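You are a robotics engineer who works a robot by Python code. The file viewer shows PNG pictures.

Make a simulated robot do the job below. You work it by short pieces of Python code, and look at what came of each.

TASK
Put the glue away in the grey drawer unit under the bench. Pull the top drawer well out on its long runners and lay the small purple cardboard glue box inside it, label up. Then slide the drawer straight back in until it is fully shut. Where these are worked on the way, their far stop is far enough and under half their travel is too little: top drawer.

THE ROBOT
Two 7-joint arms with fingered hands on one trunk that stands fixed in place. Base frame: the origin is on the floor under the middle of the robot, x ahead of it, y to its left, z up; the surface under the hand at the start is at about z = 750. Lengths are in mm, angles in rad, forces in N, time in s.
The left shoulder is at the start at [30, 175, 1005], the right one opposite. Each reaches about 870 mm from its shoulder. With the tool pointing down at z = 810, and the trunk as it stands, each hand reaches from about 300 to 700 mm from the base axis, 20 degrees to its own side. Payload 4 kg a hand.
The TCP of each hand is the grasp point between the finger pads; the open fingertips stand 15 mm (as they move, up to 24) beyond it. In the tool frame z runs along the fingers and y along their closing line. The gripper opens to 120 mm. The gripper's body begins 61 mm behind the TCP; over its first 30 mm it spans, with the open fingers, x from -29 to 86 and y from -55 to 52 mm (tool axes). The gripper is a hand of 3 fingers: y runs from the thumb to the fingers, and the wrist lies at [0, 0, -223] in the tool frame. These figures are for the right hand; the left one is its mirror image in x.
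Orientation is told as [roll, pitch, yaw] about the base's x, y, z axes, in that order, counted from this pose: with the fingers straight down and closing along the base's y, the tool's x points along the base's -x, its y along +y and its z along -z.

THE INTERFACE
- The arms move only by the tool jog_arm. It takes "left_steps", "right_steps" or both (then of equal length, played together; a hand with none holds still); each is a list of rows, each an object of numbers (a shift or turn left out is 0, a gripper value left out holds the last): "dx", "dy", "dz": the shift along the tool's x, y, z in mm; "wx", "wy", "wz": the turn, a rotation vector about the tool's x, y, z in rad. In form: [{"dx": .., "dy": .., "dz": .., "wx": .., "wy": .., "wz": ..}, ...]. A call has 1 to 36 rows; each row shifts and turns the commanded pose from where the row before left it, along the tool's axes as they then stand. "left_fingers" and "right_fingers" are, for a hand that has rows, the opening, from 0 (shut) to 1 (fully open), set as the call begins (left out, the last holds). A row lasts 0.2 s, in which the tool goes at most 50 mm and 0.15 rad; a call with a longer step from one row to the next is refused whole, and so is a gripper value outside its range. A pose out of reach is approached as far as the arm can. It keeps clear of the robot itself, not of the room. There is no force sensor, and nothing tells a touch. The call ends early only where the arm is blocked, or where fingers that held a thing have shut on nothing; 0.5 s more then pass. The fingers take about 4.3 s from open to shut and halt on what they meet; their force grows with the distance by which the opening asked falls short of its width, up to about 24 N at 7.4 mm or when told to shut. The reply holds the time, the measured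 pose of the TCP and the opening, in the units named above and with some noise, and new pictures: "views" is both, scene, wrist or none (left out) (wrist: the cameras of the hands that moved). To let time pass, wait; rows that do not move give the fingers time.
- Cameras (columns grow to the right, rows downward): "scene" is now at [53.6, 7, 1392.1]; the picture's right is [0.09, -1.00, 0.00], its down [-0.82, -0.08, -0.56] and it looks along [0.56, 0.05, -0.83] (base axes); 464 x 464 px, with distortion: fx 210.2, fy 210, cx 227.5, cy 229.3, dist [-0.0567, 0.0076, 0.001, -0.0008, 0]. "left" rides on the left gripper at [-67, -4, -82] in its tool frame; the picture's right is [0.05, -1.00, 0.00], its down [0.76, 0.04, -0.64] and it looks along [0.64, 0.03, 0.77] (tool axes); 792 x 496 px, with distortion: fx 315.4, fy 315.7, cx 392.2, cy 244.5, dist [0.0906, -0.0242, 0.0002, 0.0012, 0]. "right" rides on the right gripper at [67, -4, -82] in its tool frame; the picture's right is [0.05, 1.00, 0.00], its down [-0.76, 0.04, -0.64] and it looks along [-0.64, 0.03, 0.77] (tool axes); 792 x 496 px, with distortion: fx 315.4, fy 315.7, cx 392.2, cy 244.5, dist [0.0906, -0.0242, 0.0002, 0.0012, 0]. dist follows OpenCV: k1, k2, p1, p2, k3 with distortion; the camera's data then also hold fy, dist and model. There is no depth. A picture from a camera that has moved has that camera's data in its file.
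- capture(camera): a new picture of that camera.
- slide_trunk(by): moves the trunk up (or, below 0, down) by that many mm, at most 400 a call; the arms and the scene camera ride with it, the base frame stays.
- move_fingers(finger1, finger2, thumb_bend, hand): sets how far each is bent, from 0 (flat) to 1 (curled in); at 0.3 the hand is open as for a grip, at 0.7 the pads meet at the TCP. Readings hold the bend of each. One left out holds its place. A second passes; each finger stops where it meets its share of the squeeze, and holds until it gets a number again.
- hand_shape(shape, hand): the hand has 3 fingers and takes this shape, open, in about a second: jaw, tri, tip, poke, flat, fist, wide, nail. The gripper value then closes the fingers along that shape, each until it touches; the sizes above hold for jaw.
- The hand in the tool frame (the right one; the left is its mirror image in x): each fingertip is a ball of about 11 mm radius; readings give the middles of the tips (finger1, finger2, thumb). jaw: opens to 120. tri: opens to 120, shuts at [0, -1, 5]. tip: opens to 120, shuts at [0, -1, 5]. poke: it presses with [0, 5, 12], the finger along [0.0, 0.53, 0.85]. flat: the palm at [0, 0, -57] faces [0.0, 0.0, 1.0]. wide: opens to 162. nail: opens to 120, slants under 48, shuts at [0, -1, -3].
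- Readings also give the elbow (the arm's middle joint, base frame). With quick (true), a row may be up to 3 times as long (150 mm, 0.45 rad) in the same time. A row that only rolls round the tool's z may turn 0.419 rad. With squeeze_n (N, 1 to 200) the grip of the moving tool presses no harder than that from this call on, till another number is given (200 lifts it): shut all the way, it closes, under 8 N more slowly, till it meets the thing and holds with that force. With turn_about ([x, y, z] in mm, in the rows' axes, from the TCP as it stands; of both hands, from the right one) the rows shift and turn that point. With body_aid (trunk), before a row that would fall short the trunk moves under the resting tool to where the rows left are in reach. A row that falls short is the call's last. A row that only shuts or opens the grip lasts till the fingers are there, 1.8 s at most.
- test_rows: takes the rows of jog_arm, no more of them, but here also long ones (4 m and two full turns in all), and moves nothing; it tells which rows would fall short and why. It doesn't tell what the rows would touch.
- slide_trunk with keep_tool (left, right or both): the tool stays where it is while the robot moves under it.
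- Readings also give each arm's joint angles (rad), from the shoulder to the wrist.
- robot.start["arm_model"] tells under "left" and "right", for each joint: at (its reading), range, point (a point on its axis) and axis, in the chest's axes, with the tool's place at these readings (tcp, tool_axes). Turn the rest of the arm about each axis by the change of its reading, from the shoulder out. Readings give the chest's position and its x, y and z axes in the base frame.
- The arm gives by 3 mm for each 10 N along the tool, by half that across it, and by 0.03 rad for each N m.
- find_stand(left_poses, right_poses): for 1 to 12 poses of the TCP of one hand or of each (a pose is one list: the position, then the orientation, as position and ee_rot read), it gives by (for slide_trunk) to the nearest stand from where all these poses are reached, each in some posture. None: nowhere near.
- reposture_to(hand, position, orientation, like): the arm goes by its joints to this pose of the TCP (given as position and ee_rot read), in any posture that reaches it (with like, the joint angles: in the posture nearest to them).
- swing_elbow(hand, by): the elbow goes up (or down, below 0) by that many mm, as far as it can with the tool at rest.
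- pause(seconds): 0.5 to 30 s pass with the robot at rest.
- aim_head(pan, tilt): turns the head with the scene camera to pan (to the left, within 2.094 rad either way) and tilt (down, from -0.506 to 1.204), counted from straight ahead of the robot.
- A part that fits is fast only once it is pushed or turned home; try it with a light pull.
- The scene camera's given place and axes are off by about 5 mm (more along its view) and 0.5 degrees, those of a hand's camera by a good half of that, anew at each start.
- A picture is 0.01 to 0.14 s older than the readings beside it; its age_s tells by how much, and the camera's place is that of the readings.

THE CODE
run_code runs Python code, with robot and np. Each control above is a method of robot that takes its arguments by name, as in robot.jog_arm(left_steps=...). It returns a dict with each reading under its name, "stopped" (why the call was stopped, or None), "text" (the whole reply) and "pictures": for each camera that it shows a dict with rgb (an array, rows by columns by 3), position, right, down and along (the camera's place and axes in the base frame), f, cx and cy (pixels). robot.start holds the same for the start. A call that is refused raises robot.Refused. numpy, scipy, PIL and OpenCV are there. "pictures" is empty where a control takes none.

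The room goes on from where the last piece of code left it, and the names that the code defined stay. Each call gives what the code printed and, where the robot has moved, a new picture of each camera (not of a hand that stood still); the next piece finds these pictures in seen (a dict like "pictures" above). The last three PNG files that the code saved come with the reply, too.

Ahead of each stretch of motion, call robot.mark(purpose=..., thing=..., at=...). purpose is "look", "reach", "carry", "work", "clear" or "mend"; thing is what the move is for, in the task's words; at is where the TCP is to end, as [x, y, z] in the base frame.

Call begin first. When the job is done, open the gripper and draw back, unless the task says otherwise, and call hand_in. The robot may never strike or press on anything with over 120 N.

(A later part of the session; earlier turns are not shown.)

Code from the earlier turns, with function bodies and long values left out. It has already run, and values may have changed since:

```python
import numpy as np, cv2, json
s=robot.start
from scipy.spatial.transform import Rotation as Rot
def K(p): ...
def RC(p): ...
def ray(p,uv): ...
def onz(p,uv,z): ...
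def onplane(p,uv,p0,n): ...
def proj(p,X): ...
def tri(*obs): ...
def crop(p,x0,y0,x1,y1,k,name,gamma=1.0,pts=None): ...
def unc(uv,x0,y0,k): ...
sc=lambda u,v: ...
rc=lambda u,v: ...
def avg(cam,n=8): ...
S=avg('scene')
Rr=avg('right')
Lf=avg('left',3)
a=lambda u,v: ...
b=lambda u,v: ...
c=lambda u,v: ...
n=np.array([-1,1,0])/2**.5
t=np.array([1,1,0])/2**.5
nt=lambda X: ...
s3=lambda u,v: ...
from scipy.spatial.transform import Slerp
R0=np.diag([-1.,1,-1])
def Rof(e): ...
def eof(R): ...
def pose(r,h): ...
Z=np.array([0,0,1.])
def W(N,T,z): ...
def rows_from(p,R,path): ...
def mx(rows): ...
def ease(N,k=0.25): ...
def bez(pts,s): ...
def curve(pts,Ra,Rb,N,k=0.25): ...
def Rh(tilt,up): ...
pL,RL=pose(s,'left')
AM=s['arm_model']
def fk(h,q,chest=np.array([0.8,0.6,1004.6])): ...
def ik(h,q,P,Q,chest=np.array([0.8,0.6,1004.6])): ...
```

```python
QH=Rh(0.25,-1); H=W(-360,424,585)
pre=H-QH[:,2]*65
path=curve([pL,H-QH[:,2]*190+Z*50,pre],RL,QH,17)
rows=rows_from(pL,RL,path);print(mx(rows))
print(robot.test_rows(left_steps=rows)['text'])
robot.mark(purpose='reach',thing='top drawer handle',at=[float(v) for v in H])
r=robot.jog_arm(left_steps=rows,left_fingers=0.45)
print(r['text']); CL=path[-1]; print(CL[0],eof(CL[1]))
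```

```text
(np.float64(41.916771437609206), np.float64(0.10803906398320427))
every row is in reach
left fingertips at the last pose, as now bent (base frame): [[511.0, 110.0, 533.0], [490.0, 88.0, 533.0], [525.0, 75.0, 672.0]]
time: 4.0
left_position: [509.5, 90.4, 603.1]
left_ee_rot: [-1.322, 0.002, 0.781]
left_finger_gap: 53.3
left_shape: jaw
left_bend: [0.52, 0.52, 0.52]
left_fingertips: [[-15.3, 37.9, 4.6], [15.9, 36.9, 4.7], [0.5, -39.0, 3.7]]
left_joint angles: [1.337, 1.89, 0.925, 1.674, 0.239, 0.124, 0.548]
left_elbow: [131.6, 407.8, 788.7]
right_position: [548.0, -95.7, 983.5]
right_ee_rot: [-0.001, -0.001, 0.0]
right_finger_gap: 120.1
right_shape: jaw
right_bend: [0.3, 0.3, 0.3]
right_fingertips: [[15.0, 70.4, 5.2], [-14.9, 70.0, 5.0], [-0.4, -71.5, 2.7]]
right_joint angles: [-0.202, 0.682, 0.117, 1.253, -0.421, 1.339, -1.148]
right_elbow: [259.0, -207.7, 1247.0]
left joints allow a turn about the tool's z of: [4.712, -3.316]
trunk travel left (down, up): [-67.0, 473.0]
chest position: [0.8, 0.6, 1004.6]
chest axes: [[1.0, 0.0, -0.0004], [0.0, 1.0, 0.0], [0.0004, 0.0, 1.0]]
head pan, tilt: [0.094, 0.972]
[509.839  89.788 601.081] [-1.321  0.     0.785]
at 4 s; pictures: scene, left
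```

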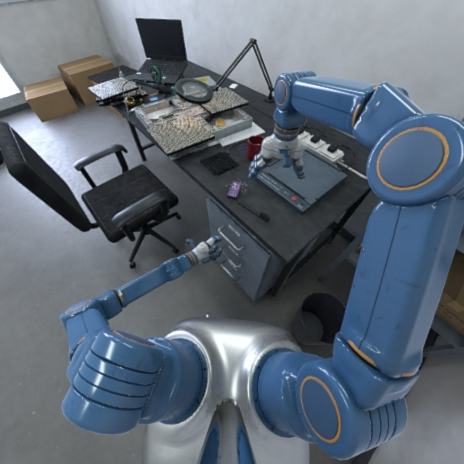

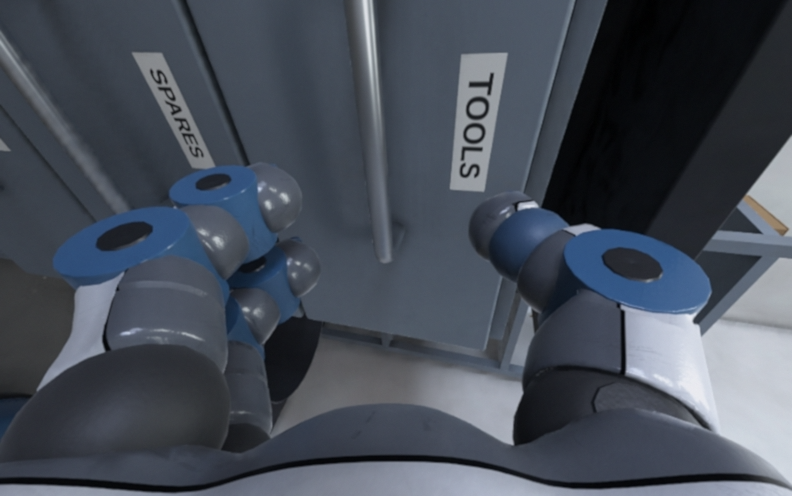

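```python
L1=avg('left',4);R1=avg('right',4);S1=avg('scene',4)
print(L1['position'],nt(L1['position']))
crop(L1,300,0,620,380,3,'a.png',0.8)
crop(R1,430,0,630,130,6,'b.png',0.8)
for N in(-356,-360,-364):
    print(N,[nt(onplane(L1,q,n*N,n)) for q in[(359,2),(372,120),(383,240),(345,2),(374,2)]])
for N in(-388,-395,-402):
    print(N,[nt(onplane(L1,q,n*N,n)) for q in[(461,54),(508,53),(485,191),(450,189),(399,234),(575,2),(485,347),(178,0)]])
```

```text
[503.3 194.2 627.3] [-218.567  493.207  627.3  ]
-356 [array([-356.   ,  484.115,  580.024]), array([-356.   ,  444.044,  580.812]), array([-356.   ,  374.791,  580.796]), array([-356.   ,  484.259,  574.744]), array([-356.   ,  483.949,  585.583])]
-360 [array([-360.   ,  483.851,  578.649]), array([-360.   ,  442.613,  579.459]), array([-360.   ,  371.344,  579.443]), array([-360.   ,  483.998,  573.215]), array([-360.   ,  483.679,  584.369])]
-364 [array([-364.   ,  483.586,  577.273]), array([-364.   ,  441.182,  578.106]), array([-364.   ,  367.898,  578.089]), array([-364.   ,  483.738,  571.685]), array([-364.   ,  483.41 ,  583.154])]
-388 [array([-388.   ,  462.418,  615.022]), array([-388.   ,  462.231,  635.006]), array([-388.   ,  394.088,  635.388]), array([-388.   ,  393.728,  615.289]), array([-388.   ,  354.568,  582.282]), array([-388.   ,  477.833,  655.943]), array([-388.   ,  237.924,  655.435]), array([-388.   ,  484.114,  476.532])]
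-395 [array([-395.   ,  461.146,  614.514]), array([-395.   ,  460.951,  635.324]), array([-395.   ,  389.993,  635.722]), array([-395.   ,  389.618,  614.793]), array([-395.   ,  348.84 ,  580.422]), array([-395.   ,  477.198,  657.126]), array([-395.   ,  227.377,  656.598]), array([-395.   ,  483.739,  470.303])]
-402 [array([-402.   ,  459.874,  614.007]), array([-402.   ,  459.671,  635.643]), array([-402.   ,  385.898,  636.056]), array([-402.   ,  385.508,  614.297]), array([-402.   ,  343.112,  578.562]), array([-402.   ,  476.563,  658.31 ]), array([-402.   ,  216.831,  657.76 ]), array([-402.   ,  483.363,  464.075])]
at 4 s; pictures: a.png, b.png
```

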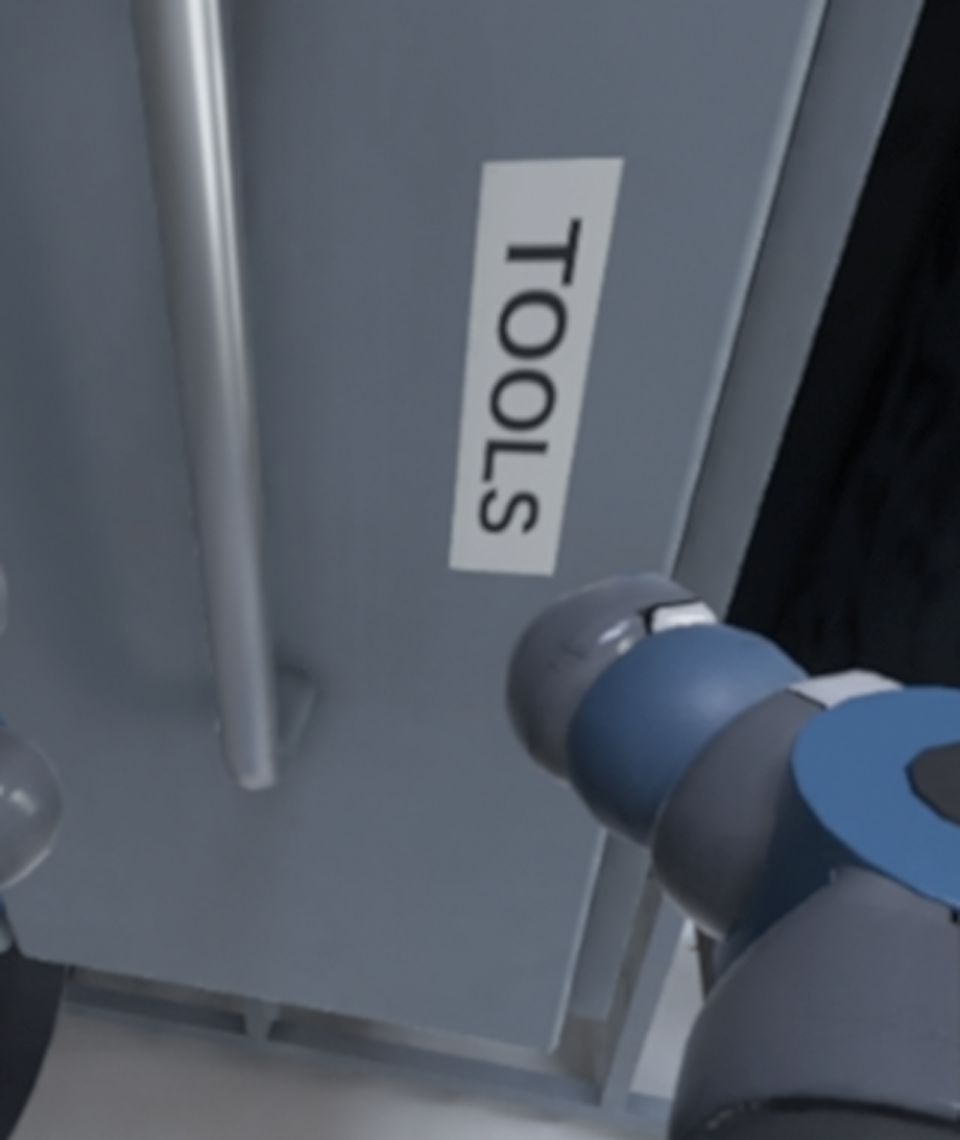

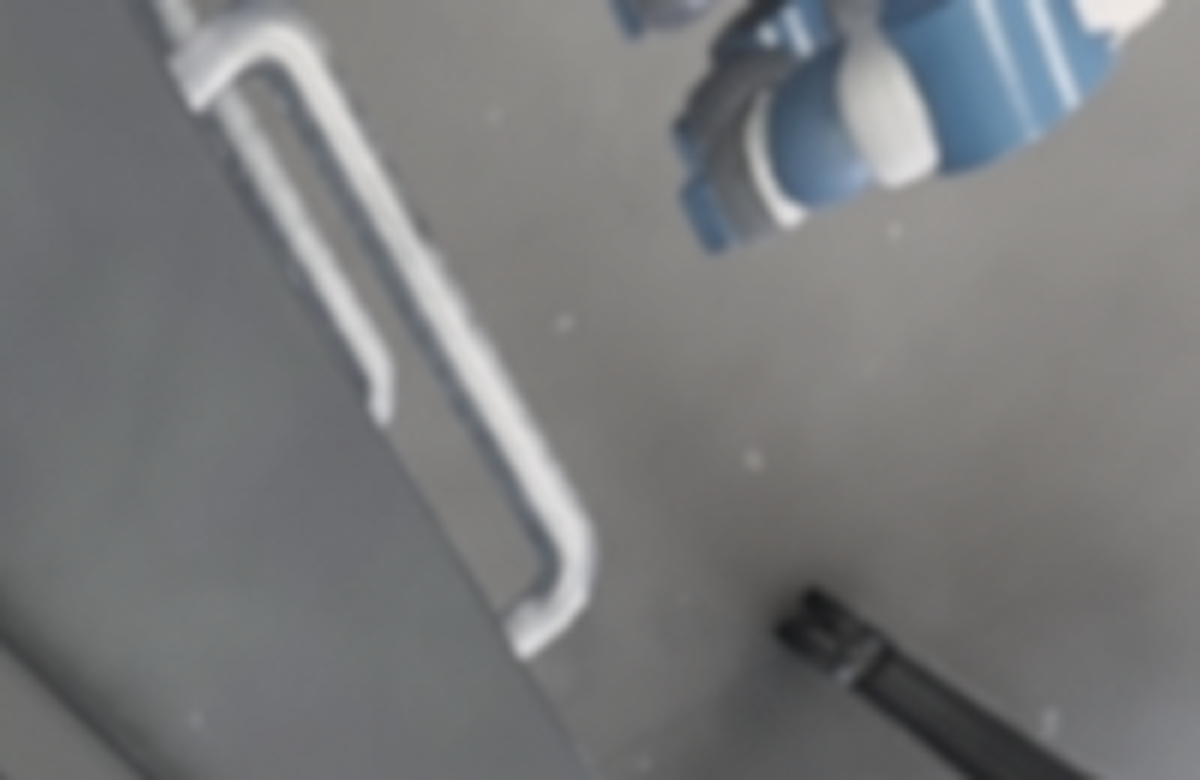

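```python
def meas(h,k=5):
    rs=[robot.capture(camera='scene') for i in range(k)]
    return np.mean([q[h+'_position'] for q in rs],0),Rot.from_matrix([Rof(q[h+'_ee_rot']) for q in rs]).mean().as_matrix(),rs[-1]
rr=robot.capture(camera='scene');print(rr.keys())
try:
    p,R,rr=meas('left');print(p,eof(R),nt(p))
except Exception as e:
    print(e);p,R=pose(r,'left')
tips=np.array([p+R@np.array(v) for v in r['left_fingertips']])
pts=np.vstack([proj(R1,tips),proj(R1,tips-n*11)])
crop(R1,430,0,630,130,6,'b.png',0.8,pts)
crop(L1,200,100,620,380,3,'a.png',0.8,proj(L1,tips))
for uv in [b(410,100),b(575,390),b(740,680)]: print(nt(onz(Rr,uv,579)))
```

```text
dict_keys(['stopped', 'text', 'taken', 'pictures'])
'left_position'
[-359.038  372.459  579.   ]
[-358.492  422.309  579.   ]
[-358.238  479.297  579.   ]
at 4 s; pictures: b.png, a.png
```

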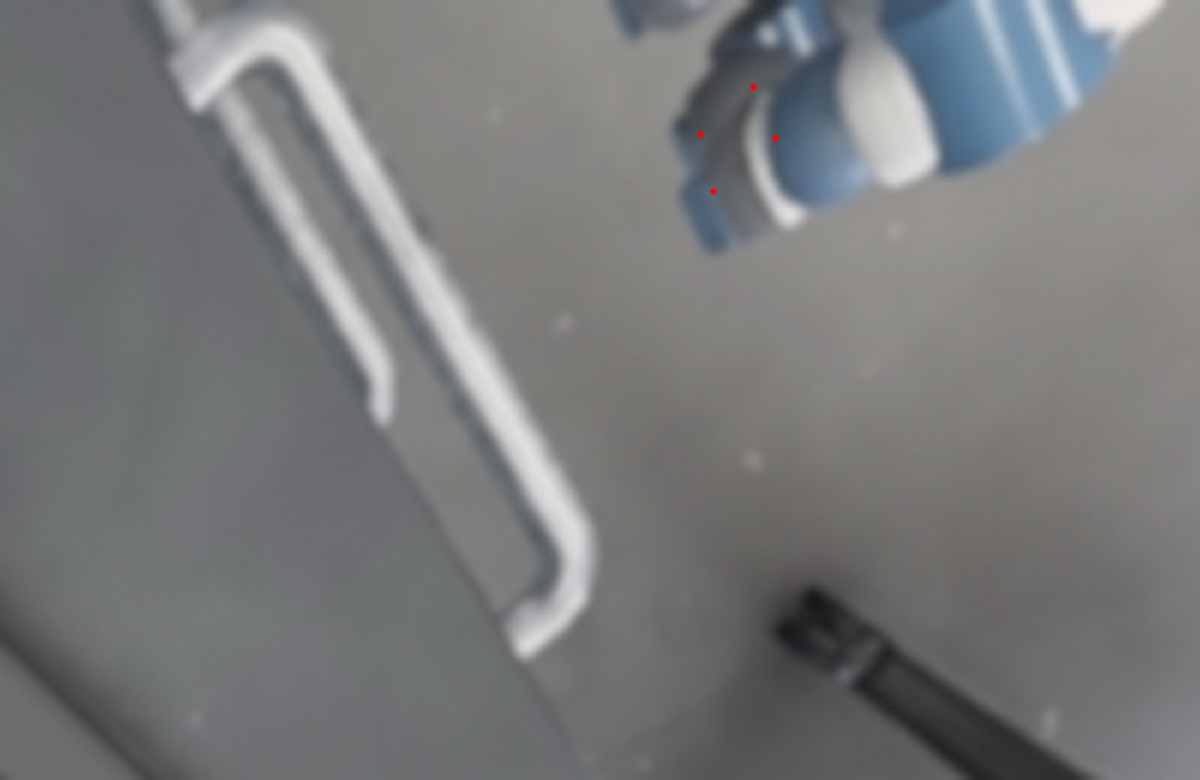

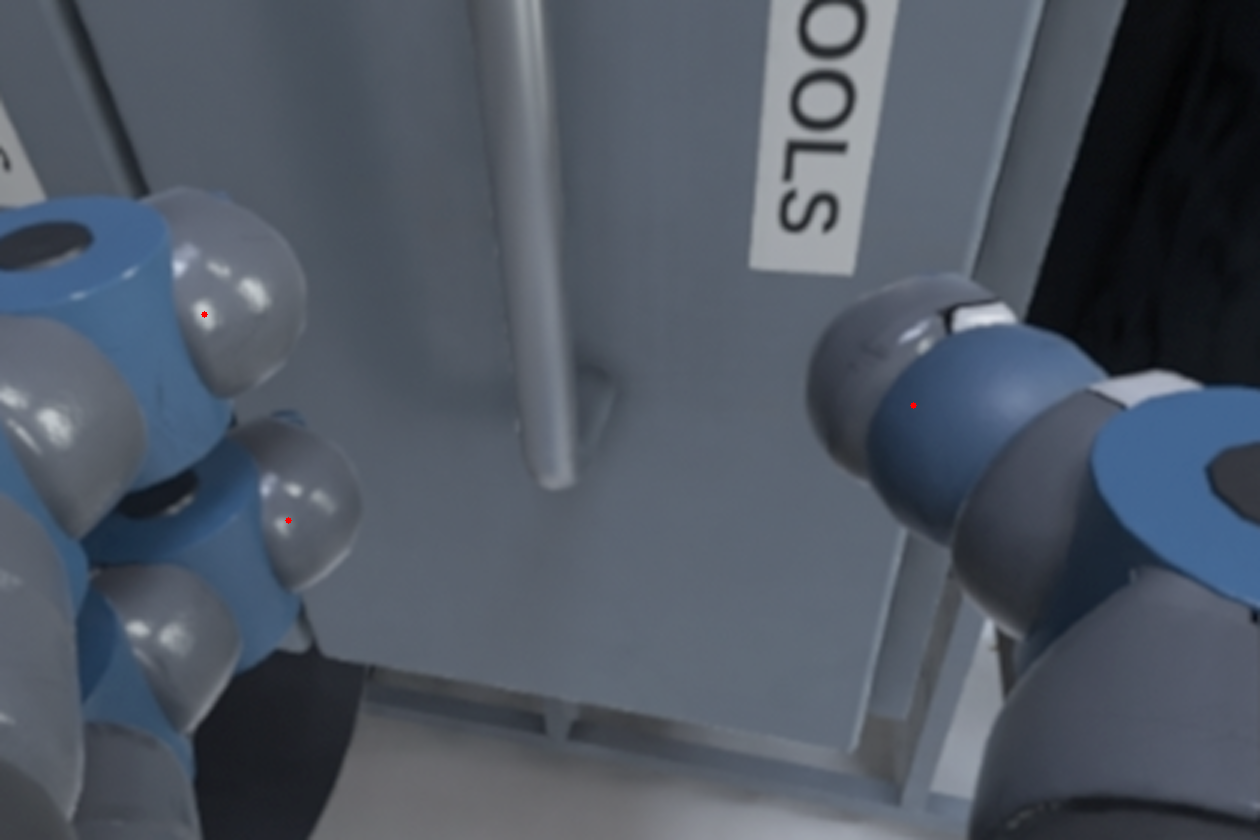

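```python
BAR=W(-358.5,425.5,579.5)
G=BAR+QH[:,2]*6-Z*1.5
path=curve([CL[0],G-QH[:,2]*30,G],QH,QH,5,0.35)
rows=rows_from(*CL,path)
print(robot.test_rows(left_steps=rows)['text'])
robot.mark(purpose='reach',thing='top drawer handle',at=[float(v) for v in G])
r=robot.jog_arm(left_steps=rows,left_fingers=0.22);CL=path[-1]
print(r['stopped'],nt(pose(r,'left')[0]),r['left_ee_rot'],r['left_finger_gap'],nt(G))
if r['stopped'] is None:
    r=robot.jog_arm(left_steps=[{'dz':0}],left_fingers=0.0)
    print(r['text'],nt(pose(r,'left')[0]))
```

```text
every row is in reach
left fingertips at the last pose, as now bent (base frame): [[566.0, 57.0, 540.0], [545.0, 36.0, 541.0], [567.0, 35.0, 615.0]]
None [-365.645  426.456  578.4  ] [-1.322, 0.002, 0.781] 26.5 [-364.313  425.5    576.516]
time: 6.9
left_position: [560.8, 42.1, 577.1]
left_ee_rot: [-1.322, 0.002, 0.781]
left_finger_gap: 0.1
left_shape: jaw
left_bend: [0.72, 0.66, 0.7]
left_fingertips: [[-14.9, 8.2, 6.4], [15.1, 9.3, 6.8], [0.2, -10.7, 3.0]]
left_joint angles: [1.136, 2.018, 0.993, 1.429, 0.246, 0.145, 0.543]
left_elbow: [179.5, 356.3, 764.4]
right_position: [548.3, -95.8, 983.4]
right_ee_rot: [-0.001, -0.001, 0.0]
right_finger_gap: 120.1
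right_shape: jaw
right_bend: [0.3, 0.3, 0.3]
right_fingertips: [[15.0, 70.4, 5.2], [-14.9, 70.0, 5.0], [-0.4, -71.5, 2.7]]
right_joint angles: [-0.202, 0.682, 0.117, 1.253, -0.421, 1.339, -1.148]
right_elbow: [259.0, -207.7, 1247.0]
left joints allow a turn about the tool's z of: [4.014, -3.316]
trunk travel left (down, up): [-67.0, 473.0]
chest position: [1.1, 0.5, 1004.6]
chest axes: [[1.0, 0.0, -0.0008], [0.0, 1.0, 0.0001], [0.0008, -0.0001, 1.0]]
head pan, tilt: [0.094, 0.972] [-366.776  426.315  577.1  ]
at 7 s; pictures: scene, left
```

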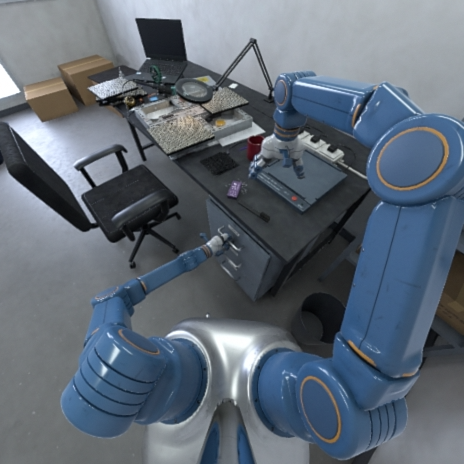

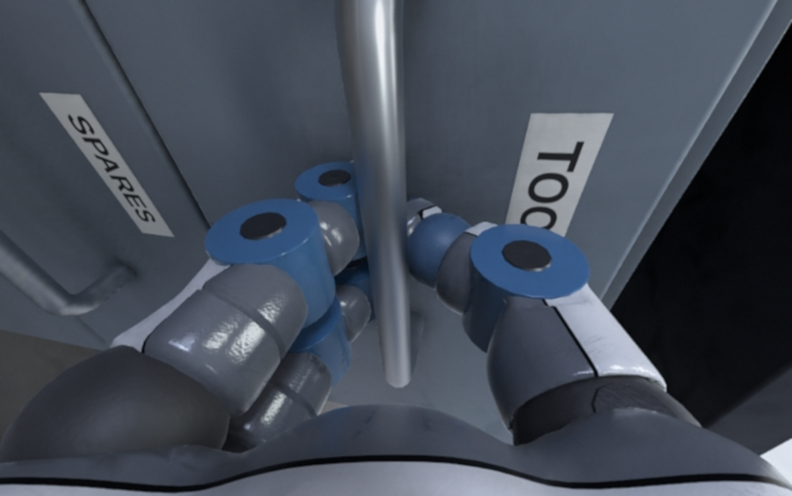

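```python
rG=r;L2=avg('left',4);R2=avg('right',4);S2=avg('scene',16)
# label corners in two left views -> plane of the front
for u1,u2 in[((461,53.5),(531,113)),((507.5,52.5),(613,113))]:
    X,e=tri((L1,u1),(L2,u2));print(nt(X),e)
S2c=dict(S2);S2c['position']=S2['position']-n*10
pts=proj(S2c,[W(-395-d,224,z) for d in range(0,701,100) for z in(0,)])
im=S2['rgb'].astype(float);S2b=dict(S2);S2b['rgb']=np.clip(im*3,0,255).astype(np.uint8)
crop(S2b,240,190,380,310,9,'a.png',0.8,pts)
```

```text
[-385.426  462.263  614.62 ] [1.0, 1.0]
[-387.141  461.743  634.32 ] [0.9, 0.9]
at 7 s; pictures: a.png
```

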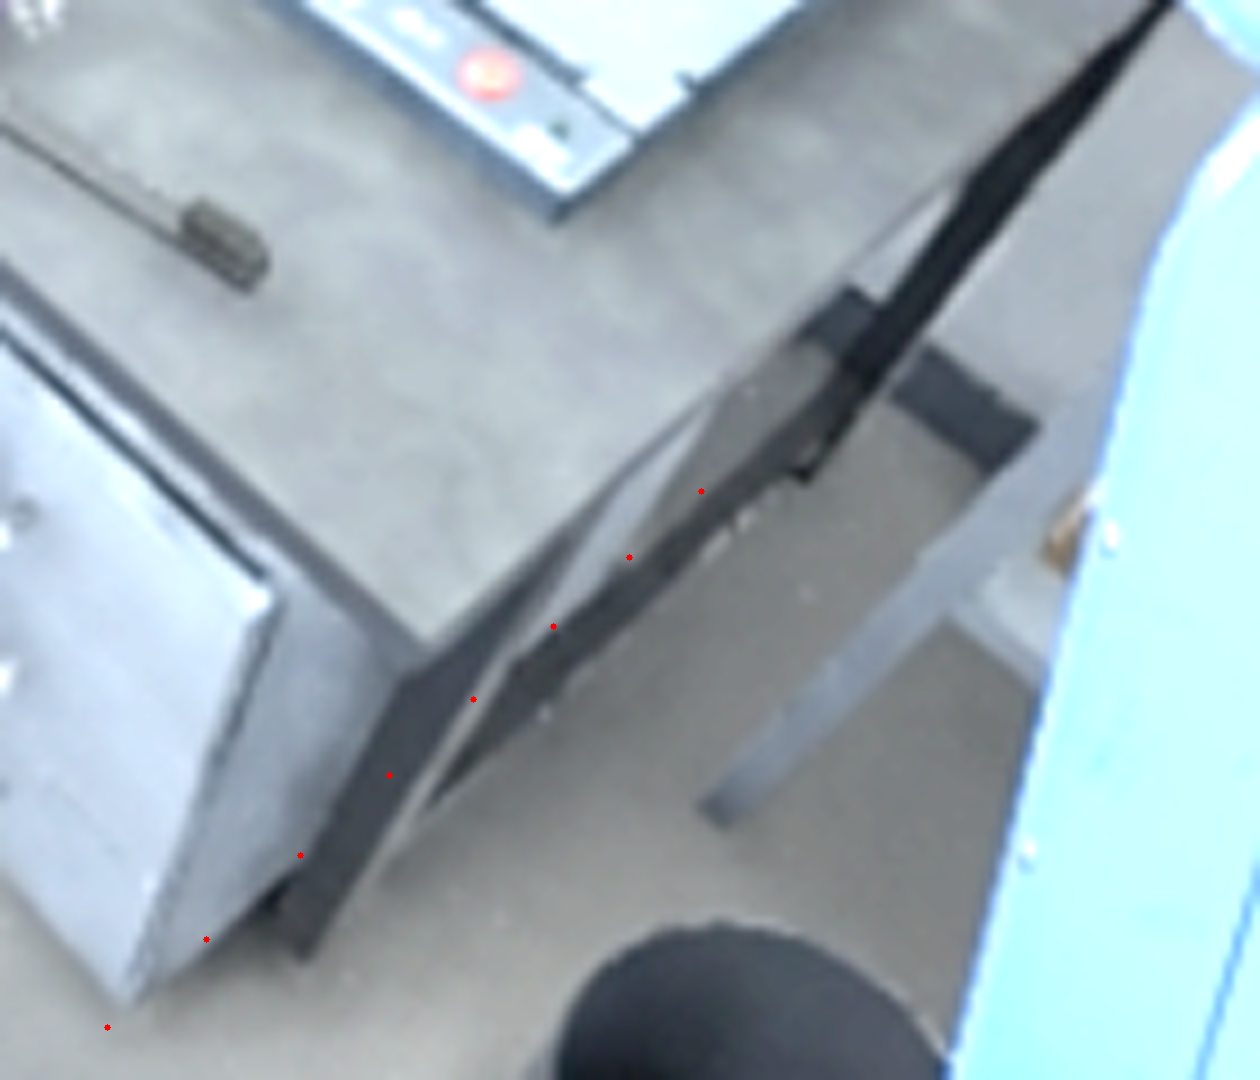

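```python
path=curve([G,G+n*270],QH,QH,16,0.3)
rows=rows_from(*CL,path);print(mx(rows))
tr=robot.test_rows(left_steps=rows);print(tr['text'])
robot.mark(purpose='work',thing='top drawer',at=[float(v) for v in G+n*270])
r=robot.jog_arm(left_steps=rows);CL=path[-1]
print(r['text'],nt(pose(r,'left')[0]),nt(CL[0]))
S3=avg('scene',8);crop(S3,130,170,300,320,7,'a.png',0.7)
R3=avg('right',3);crop(R3,396,0,792,300,3,'b.png',0.8)
```

```text
(np.float64(21.530397102331918), np.float64(0.0))
every row is in reach
left fingertips at the last pose, as now bent (base frame): [[380.0, 243.0, 571.0], [359.0, 222.0, 571.0], [370.0, 233.0, 586.0]]
time: 10.7
left_position: [367.7, 233.7, 576.3]
left_ee_rot: [-1.321, 0.003, 0.783]
left_finger_gap: 0.7
left_shape: jaw
left_bend: [0.73, 0.73, 0.74]
left_fingertips: [[-15.0, 5.5, 5.6], [14.7, 6.0, 6.3], [0.1, -7.5, 1.0]]
left_joint angles: [1.735, 1.663, 0.756, 1.738, 0.133, 0.506, 0.55]
left_elbow: [0.4, 464.2, 838.0]
right_position: [548.3, -95.6, 983.4]
right_ee_rot: [-0.001, -0.001, 0.0]
right_finger_gap: 120.1
right_shape: jaw
right_bend: [0.3, 0.3, 0.3]
right_fingertips: [[15.0, 70.4, 5.2], [-14.9, 70.0, 5.0], [-0.4, -71.5, 2.7]]
right_joint angles: [-0.202, 0.682, 0.117, 1.255, -0.421, 1.337, -1.148]
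right_elbow: [259.0, -207.7, 1247.0]
left joints allow a turn about the tool's z of: [4.363, -3.142]
trunk travel left (down, up): [-67.0, 473.0]
chest position: [0.9, -0.5, 1006.8]
chest axes: [[1.0, 0.0, -0.0007], [0.0, 1.0, -0.0001], [0.0007, 0.0001, 1.0]]
head pan, tilt: [0.094, 0.972] [-94.752 425.254 576.3  ] [-94.313 425.5   576.516]
at 11 s; pictures: scene, left, a.png, b.png
```

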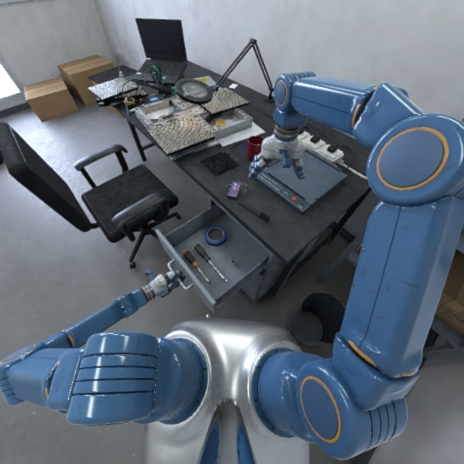

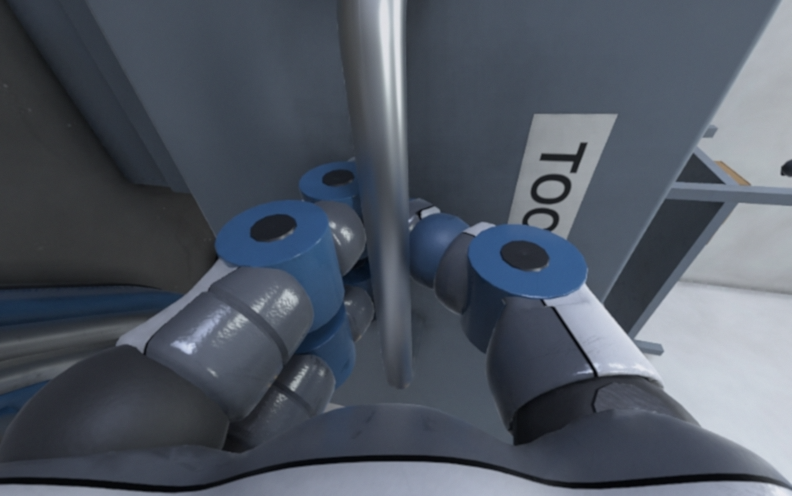

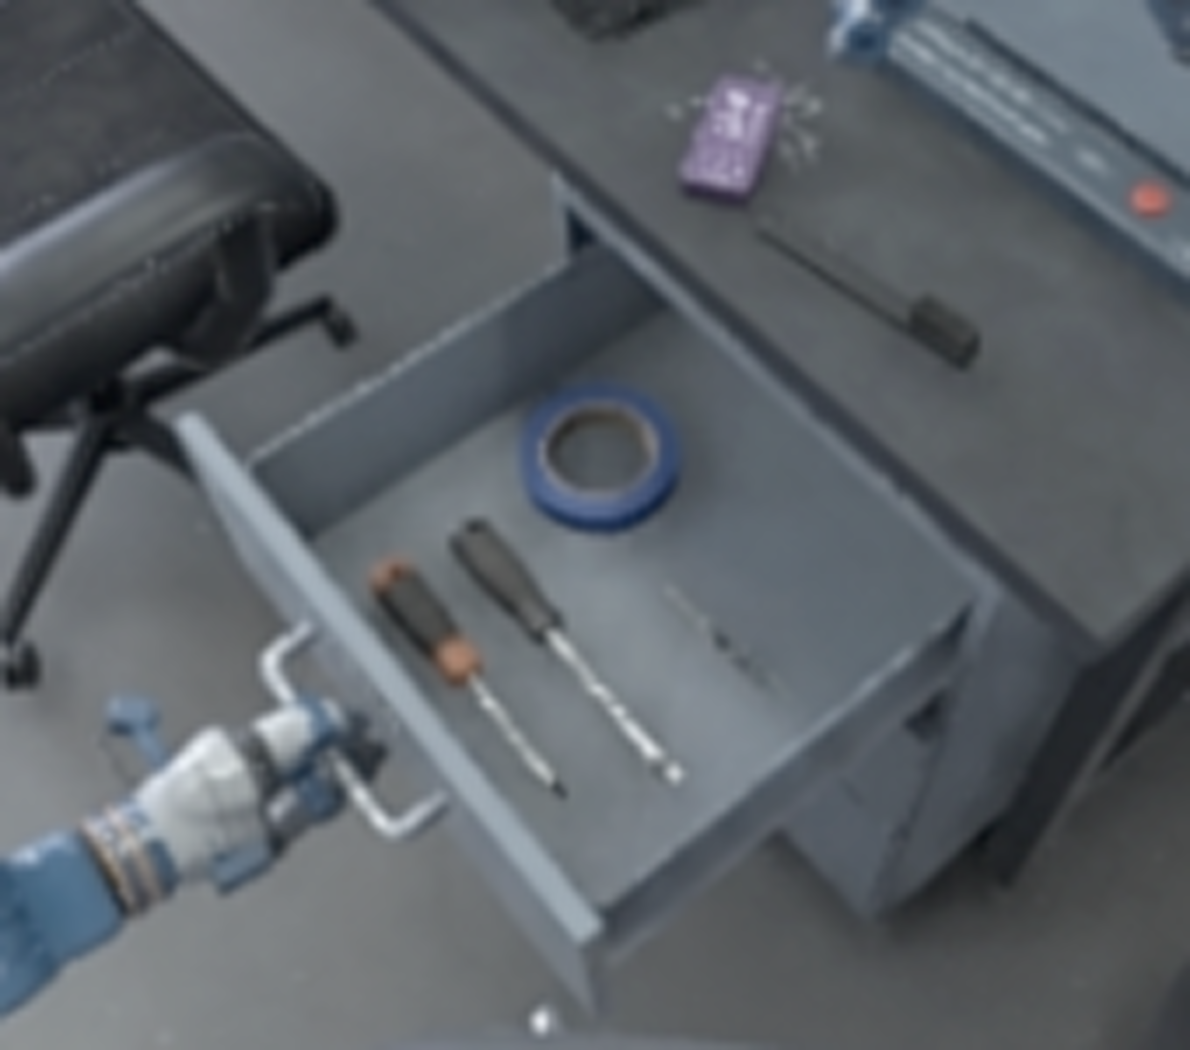

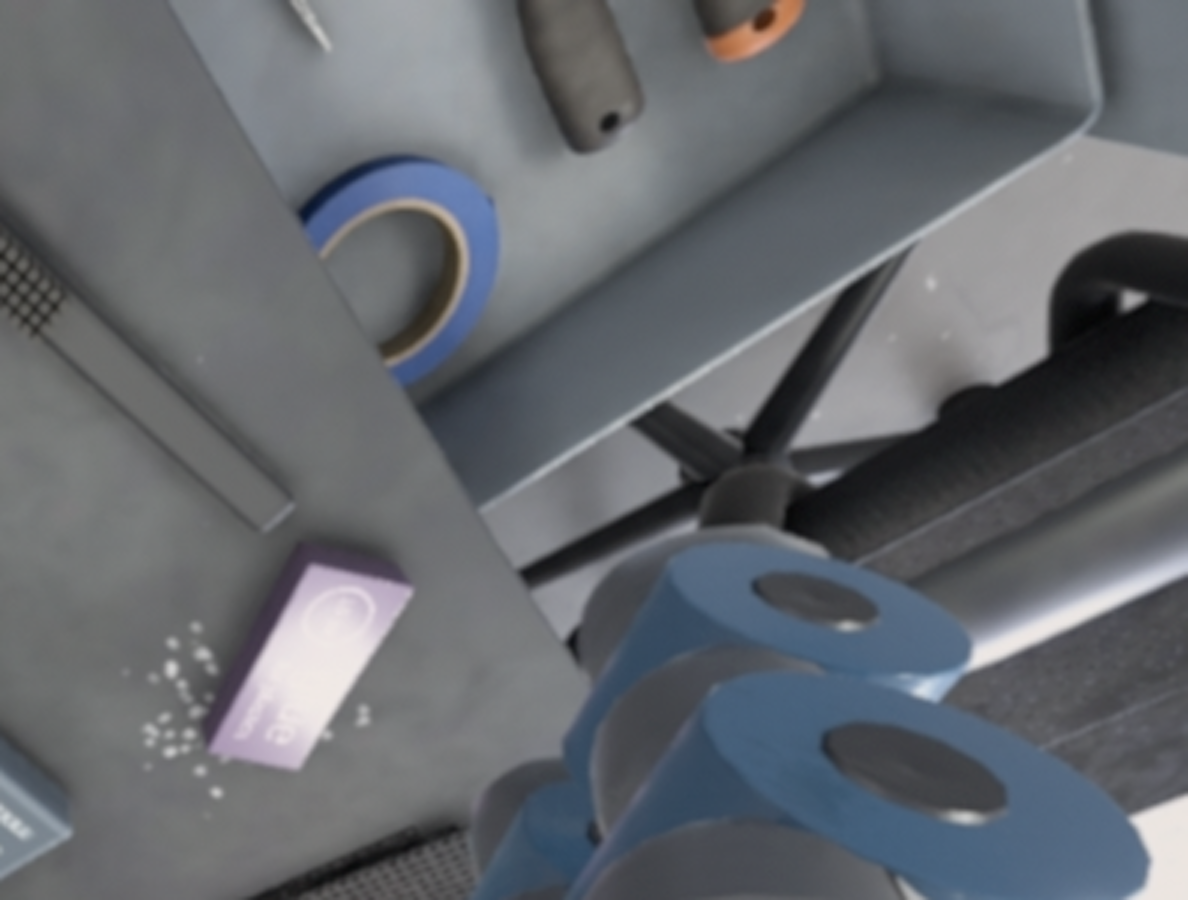

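```python
for uv in[(590,105),(585,150),(600,185),(670,222),(770,300),(420,110),(420,230),(467,300),(470,250)]:
    print(uv,nt(onplane(Lf,uv,t*0,t)),nt(onplane(Lf,uv,t*50,t)))
for uv in[(425,88),(588,78),(422,230)]: print(onz(Lf,uv,20))
for z in(495,505,515):
    print(z,nt(onz(R3,unc((880,80),396,0,3),z)),nt(onz(R3,unc((425,405),396,0,3),z)))
for z in(590,600,610,620): print(z,nt(onz(R3,unc((1093,122),396,0,3),z)),nt(onz(R3,unc((483,512),396,0,3),z)))
print(robot.test_rows(left_steps=rows_from(*CL,[(G+n*d,QH) for d in range(290,461,20)]))['text'])
```

```text
(590, 105) [-280.2     -0.     160.601] [-268.038   50.     239.009]
(585, 150) [-200.72     0.     306.784] [-195.395   50.     372.619]
(600, 185) [-171.968   -0.     439.932] [-169.116   50.     494.315]
(670, 222) [-204.157    0.     610.699] [-198.536   50.     650.393]
(770, 300) [-210.747   -0.     786.095] [-204.559   50.     810.704]
(420, 110) [  242.576     0.    -1071.99 ] [ 209.773   50.    -887.564]
(420, 230) [348.863   0.     94.283] [306.918  50.    178.396]
(467, 300) [215.936   0.    525.97 ] [185.424  50.    572.952]
(470, 250) [167.384   0.    367.447] [141.048  50.    428.064]
[236.901 228.861  20.   ]
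[ 226.662 -244.175   20.   ]
[-304.579  233.289   20.   ]
495 [-145.135  606.163  495.   ] [-366.037  608.735  495.   ]
505 [-149.811  600.261  505.   ] [-366.831  602.788  505.   ]
515 [-154.487  594.359  515.   ] [-367.624  596.84   515.   ]
590 [-132.062  623.265  590.   ] [-376.708  627.365  590.   ]
600 [-137.951  615.819  600.   ] [-377.435  619.833  600.   ]
610 [-143.839  608.373  610.   ] [-378.163  612.3    610.   ]
620 [-149.728  600.928  620.   ] [-378.89   604.768  620.   ]
every row is in reach
left fingertips at the last pose, as now bent (base frame): [[254.0, 370.0, 571.0], [233.0, 348.0, 571.0], [242.0, 360.0, 586.0]]
at 11 s; pictures: scene
```

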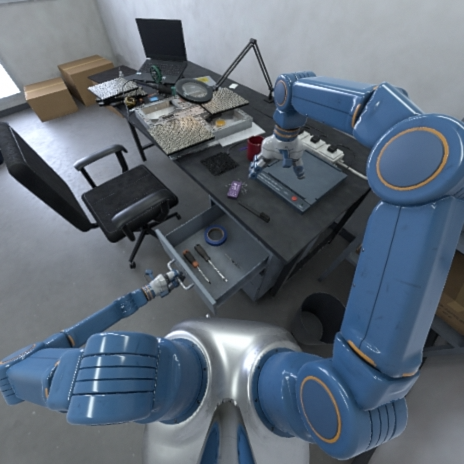

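```python
L3=avg('left',4)
# mirror of the drawer corner's way, seen against the trunk's outline at the start
pts=proj(Lf,[W(-230,T,z) for T in(0,) for z in range(470,661,20)])
crop(Lf,400,50,792,450,3,'a.png',0.7,pts)
S3c=dict(S3);S3c['position']=S3['position']-n*10
e=lambda u,v:unc((u,v),130,170,7)
print([nt(onz(S3c,e(*q),656)) for q in[(178,424),(197,411),(585,943),(604,925)]])
print([nt(onz(S3c,e(*q),579.5)) for q in[(308,628),(443,798),(270,672),(380,822)]])
for N in(-117,-121): print([nt(onplane(L3,q,n*N,n)) for q in[(535,114),(617,114)]])
crop(L3,0,0,792,496,2,'b.png',0.7)
```

```text
[array([-122.689,  623.238,  656.   ]), array([-136.417,  624.334,  656.   ]), array([-126.728,  221.231,  656.   ]), array([-139.289,  222.214,  656.   ])]
[array([-119.276,  497.402,  579.5  ]), array([-122.3  ,  355.861,  579.5  ]), array([-86.042, 486.811, 579.5  ]), array([-86.629, 366.874, 579.5  ])]
[array([-117.   ,  461.072,  615.512]), array([-117.   ,  461.106,  635.179])]
[array([-121.   ,  459.754,  616.083]), array([-121.   ,  459.789,  636.534])]
at 11 s; pictures: a.png, b.png
```

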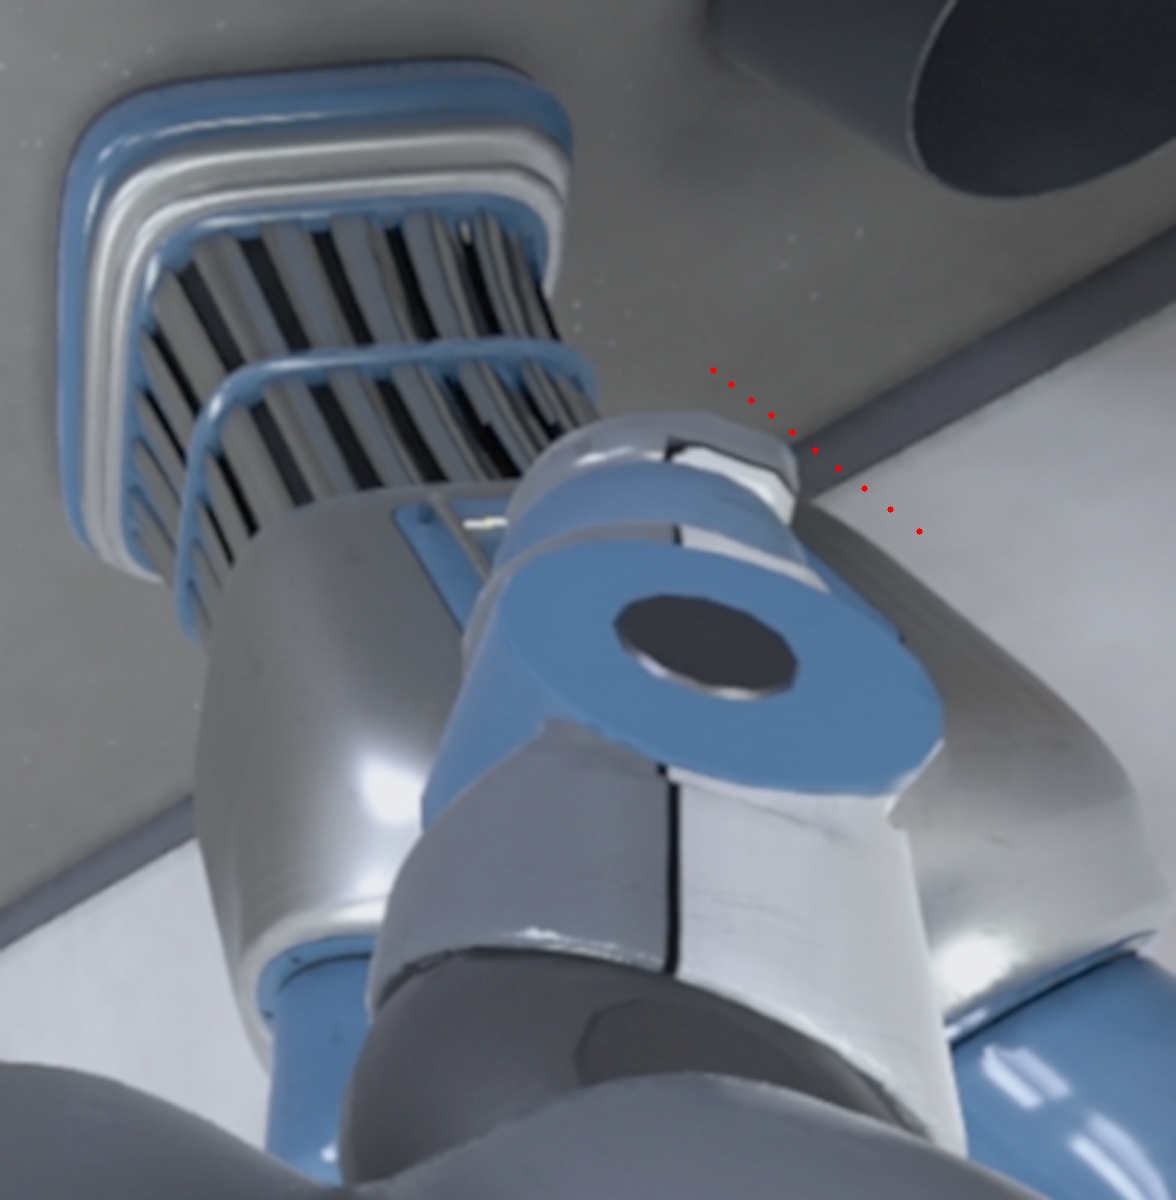

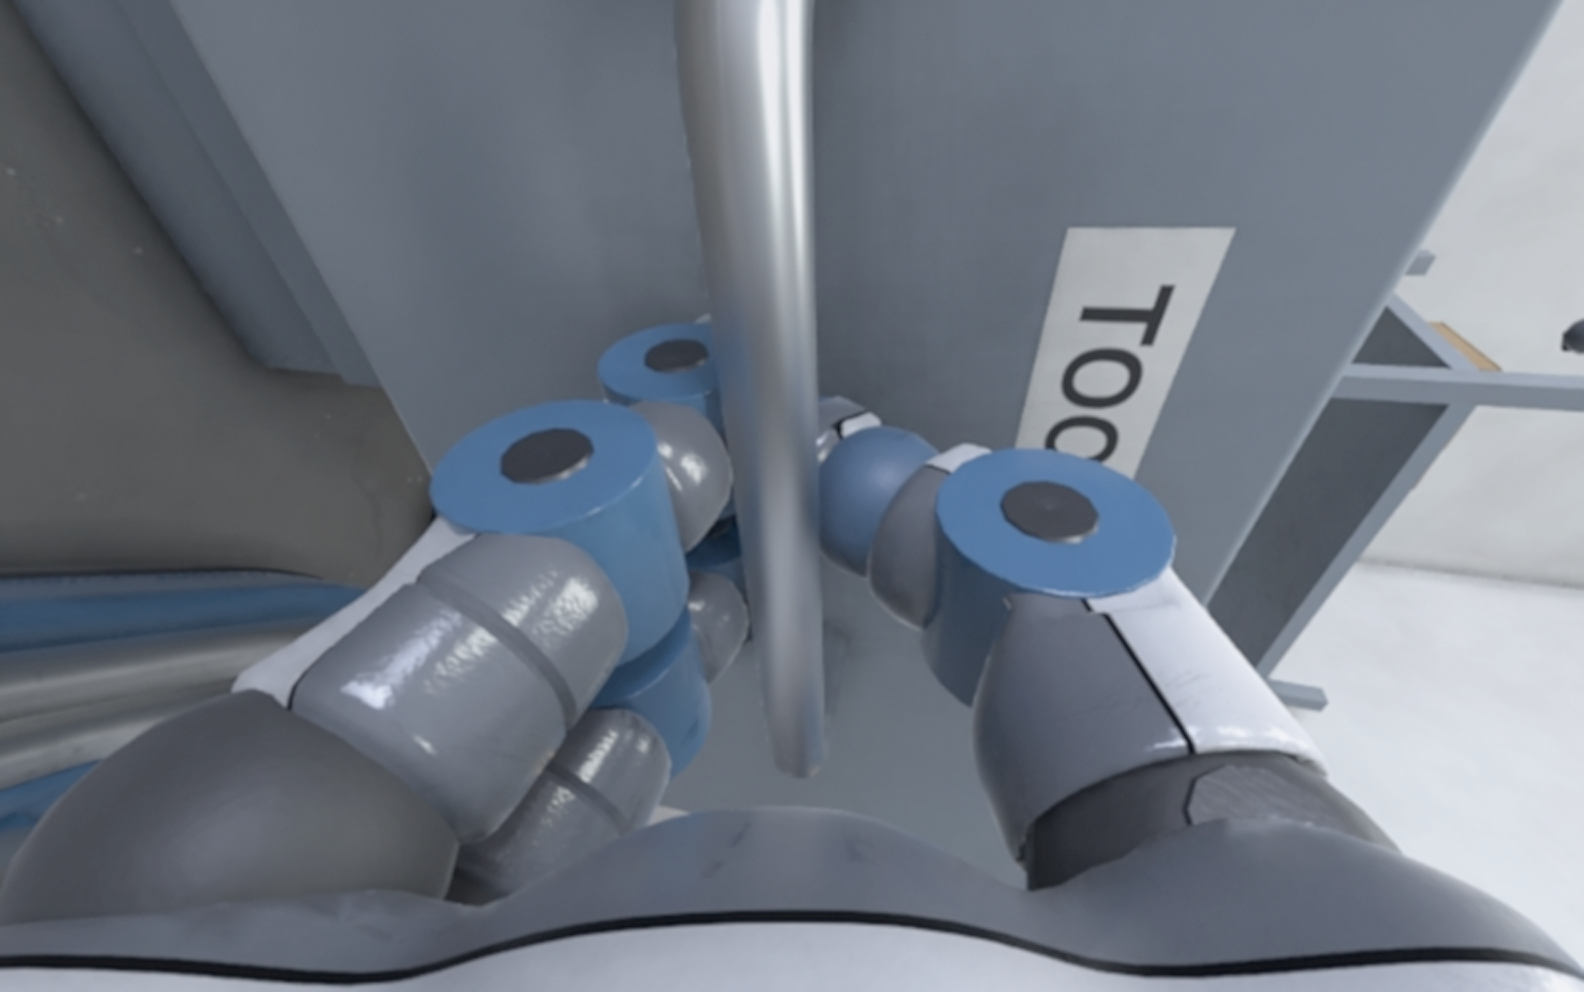

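```python
robot.mark(purpose='work',thing='top drawer',at=[float(v) for v in G+n*355])
D=270
for d in(305,330,355):
    path=[(G+n*x,QH) for x in np.linspace(D,d,4)[1:]]
    r=robot.jog_arm(left_steps=rows_from(*CL,path));CL=path[-1];D=d
    lag=nt(CL[0])-nt(pose(r,'left')[0])
    print(d,r['stopped'],lag,r['left_finger_gap'],r['left_fingertips'],r['chest position'])
    if r['stopped'] or lag[0]>2.0 or r['left_finger_gap']>3: break
S4=avg('scene',8);crop(S4,110,180,290,340,7,'a.png',0.7)
R4=avg('right',3);crop(R4,396,0,792,300,3,'b.png',0.8)
```

```text
305 None [ 0.861 -0.673  0.316] 0.6 [[-15.0, 5.5, 5.6], [14.7, 6.0, 6.3], [0.1, -7.5, 1.0]] [0.7, -0.4, 1006.7]
330 None [-0.231 -1.875 -0.684] 0.7 [[-15.0, 5.5, 5.6], [14.7, 6.0, 6.3], [0.1, -7.5, 1.0]] [0.6, -0.5, 1006.7]
355 None [-0.05   0.034 -1.084] 0.8 [[-15.0, 5.5, 5.6], [14.7, 6.0, 6.3], [0.1, -7.5, 1.0]] [-0.4, 0.0, 1004.8]
at 14 s; pictures: scene, left, a.png, b.png
```

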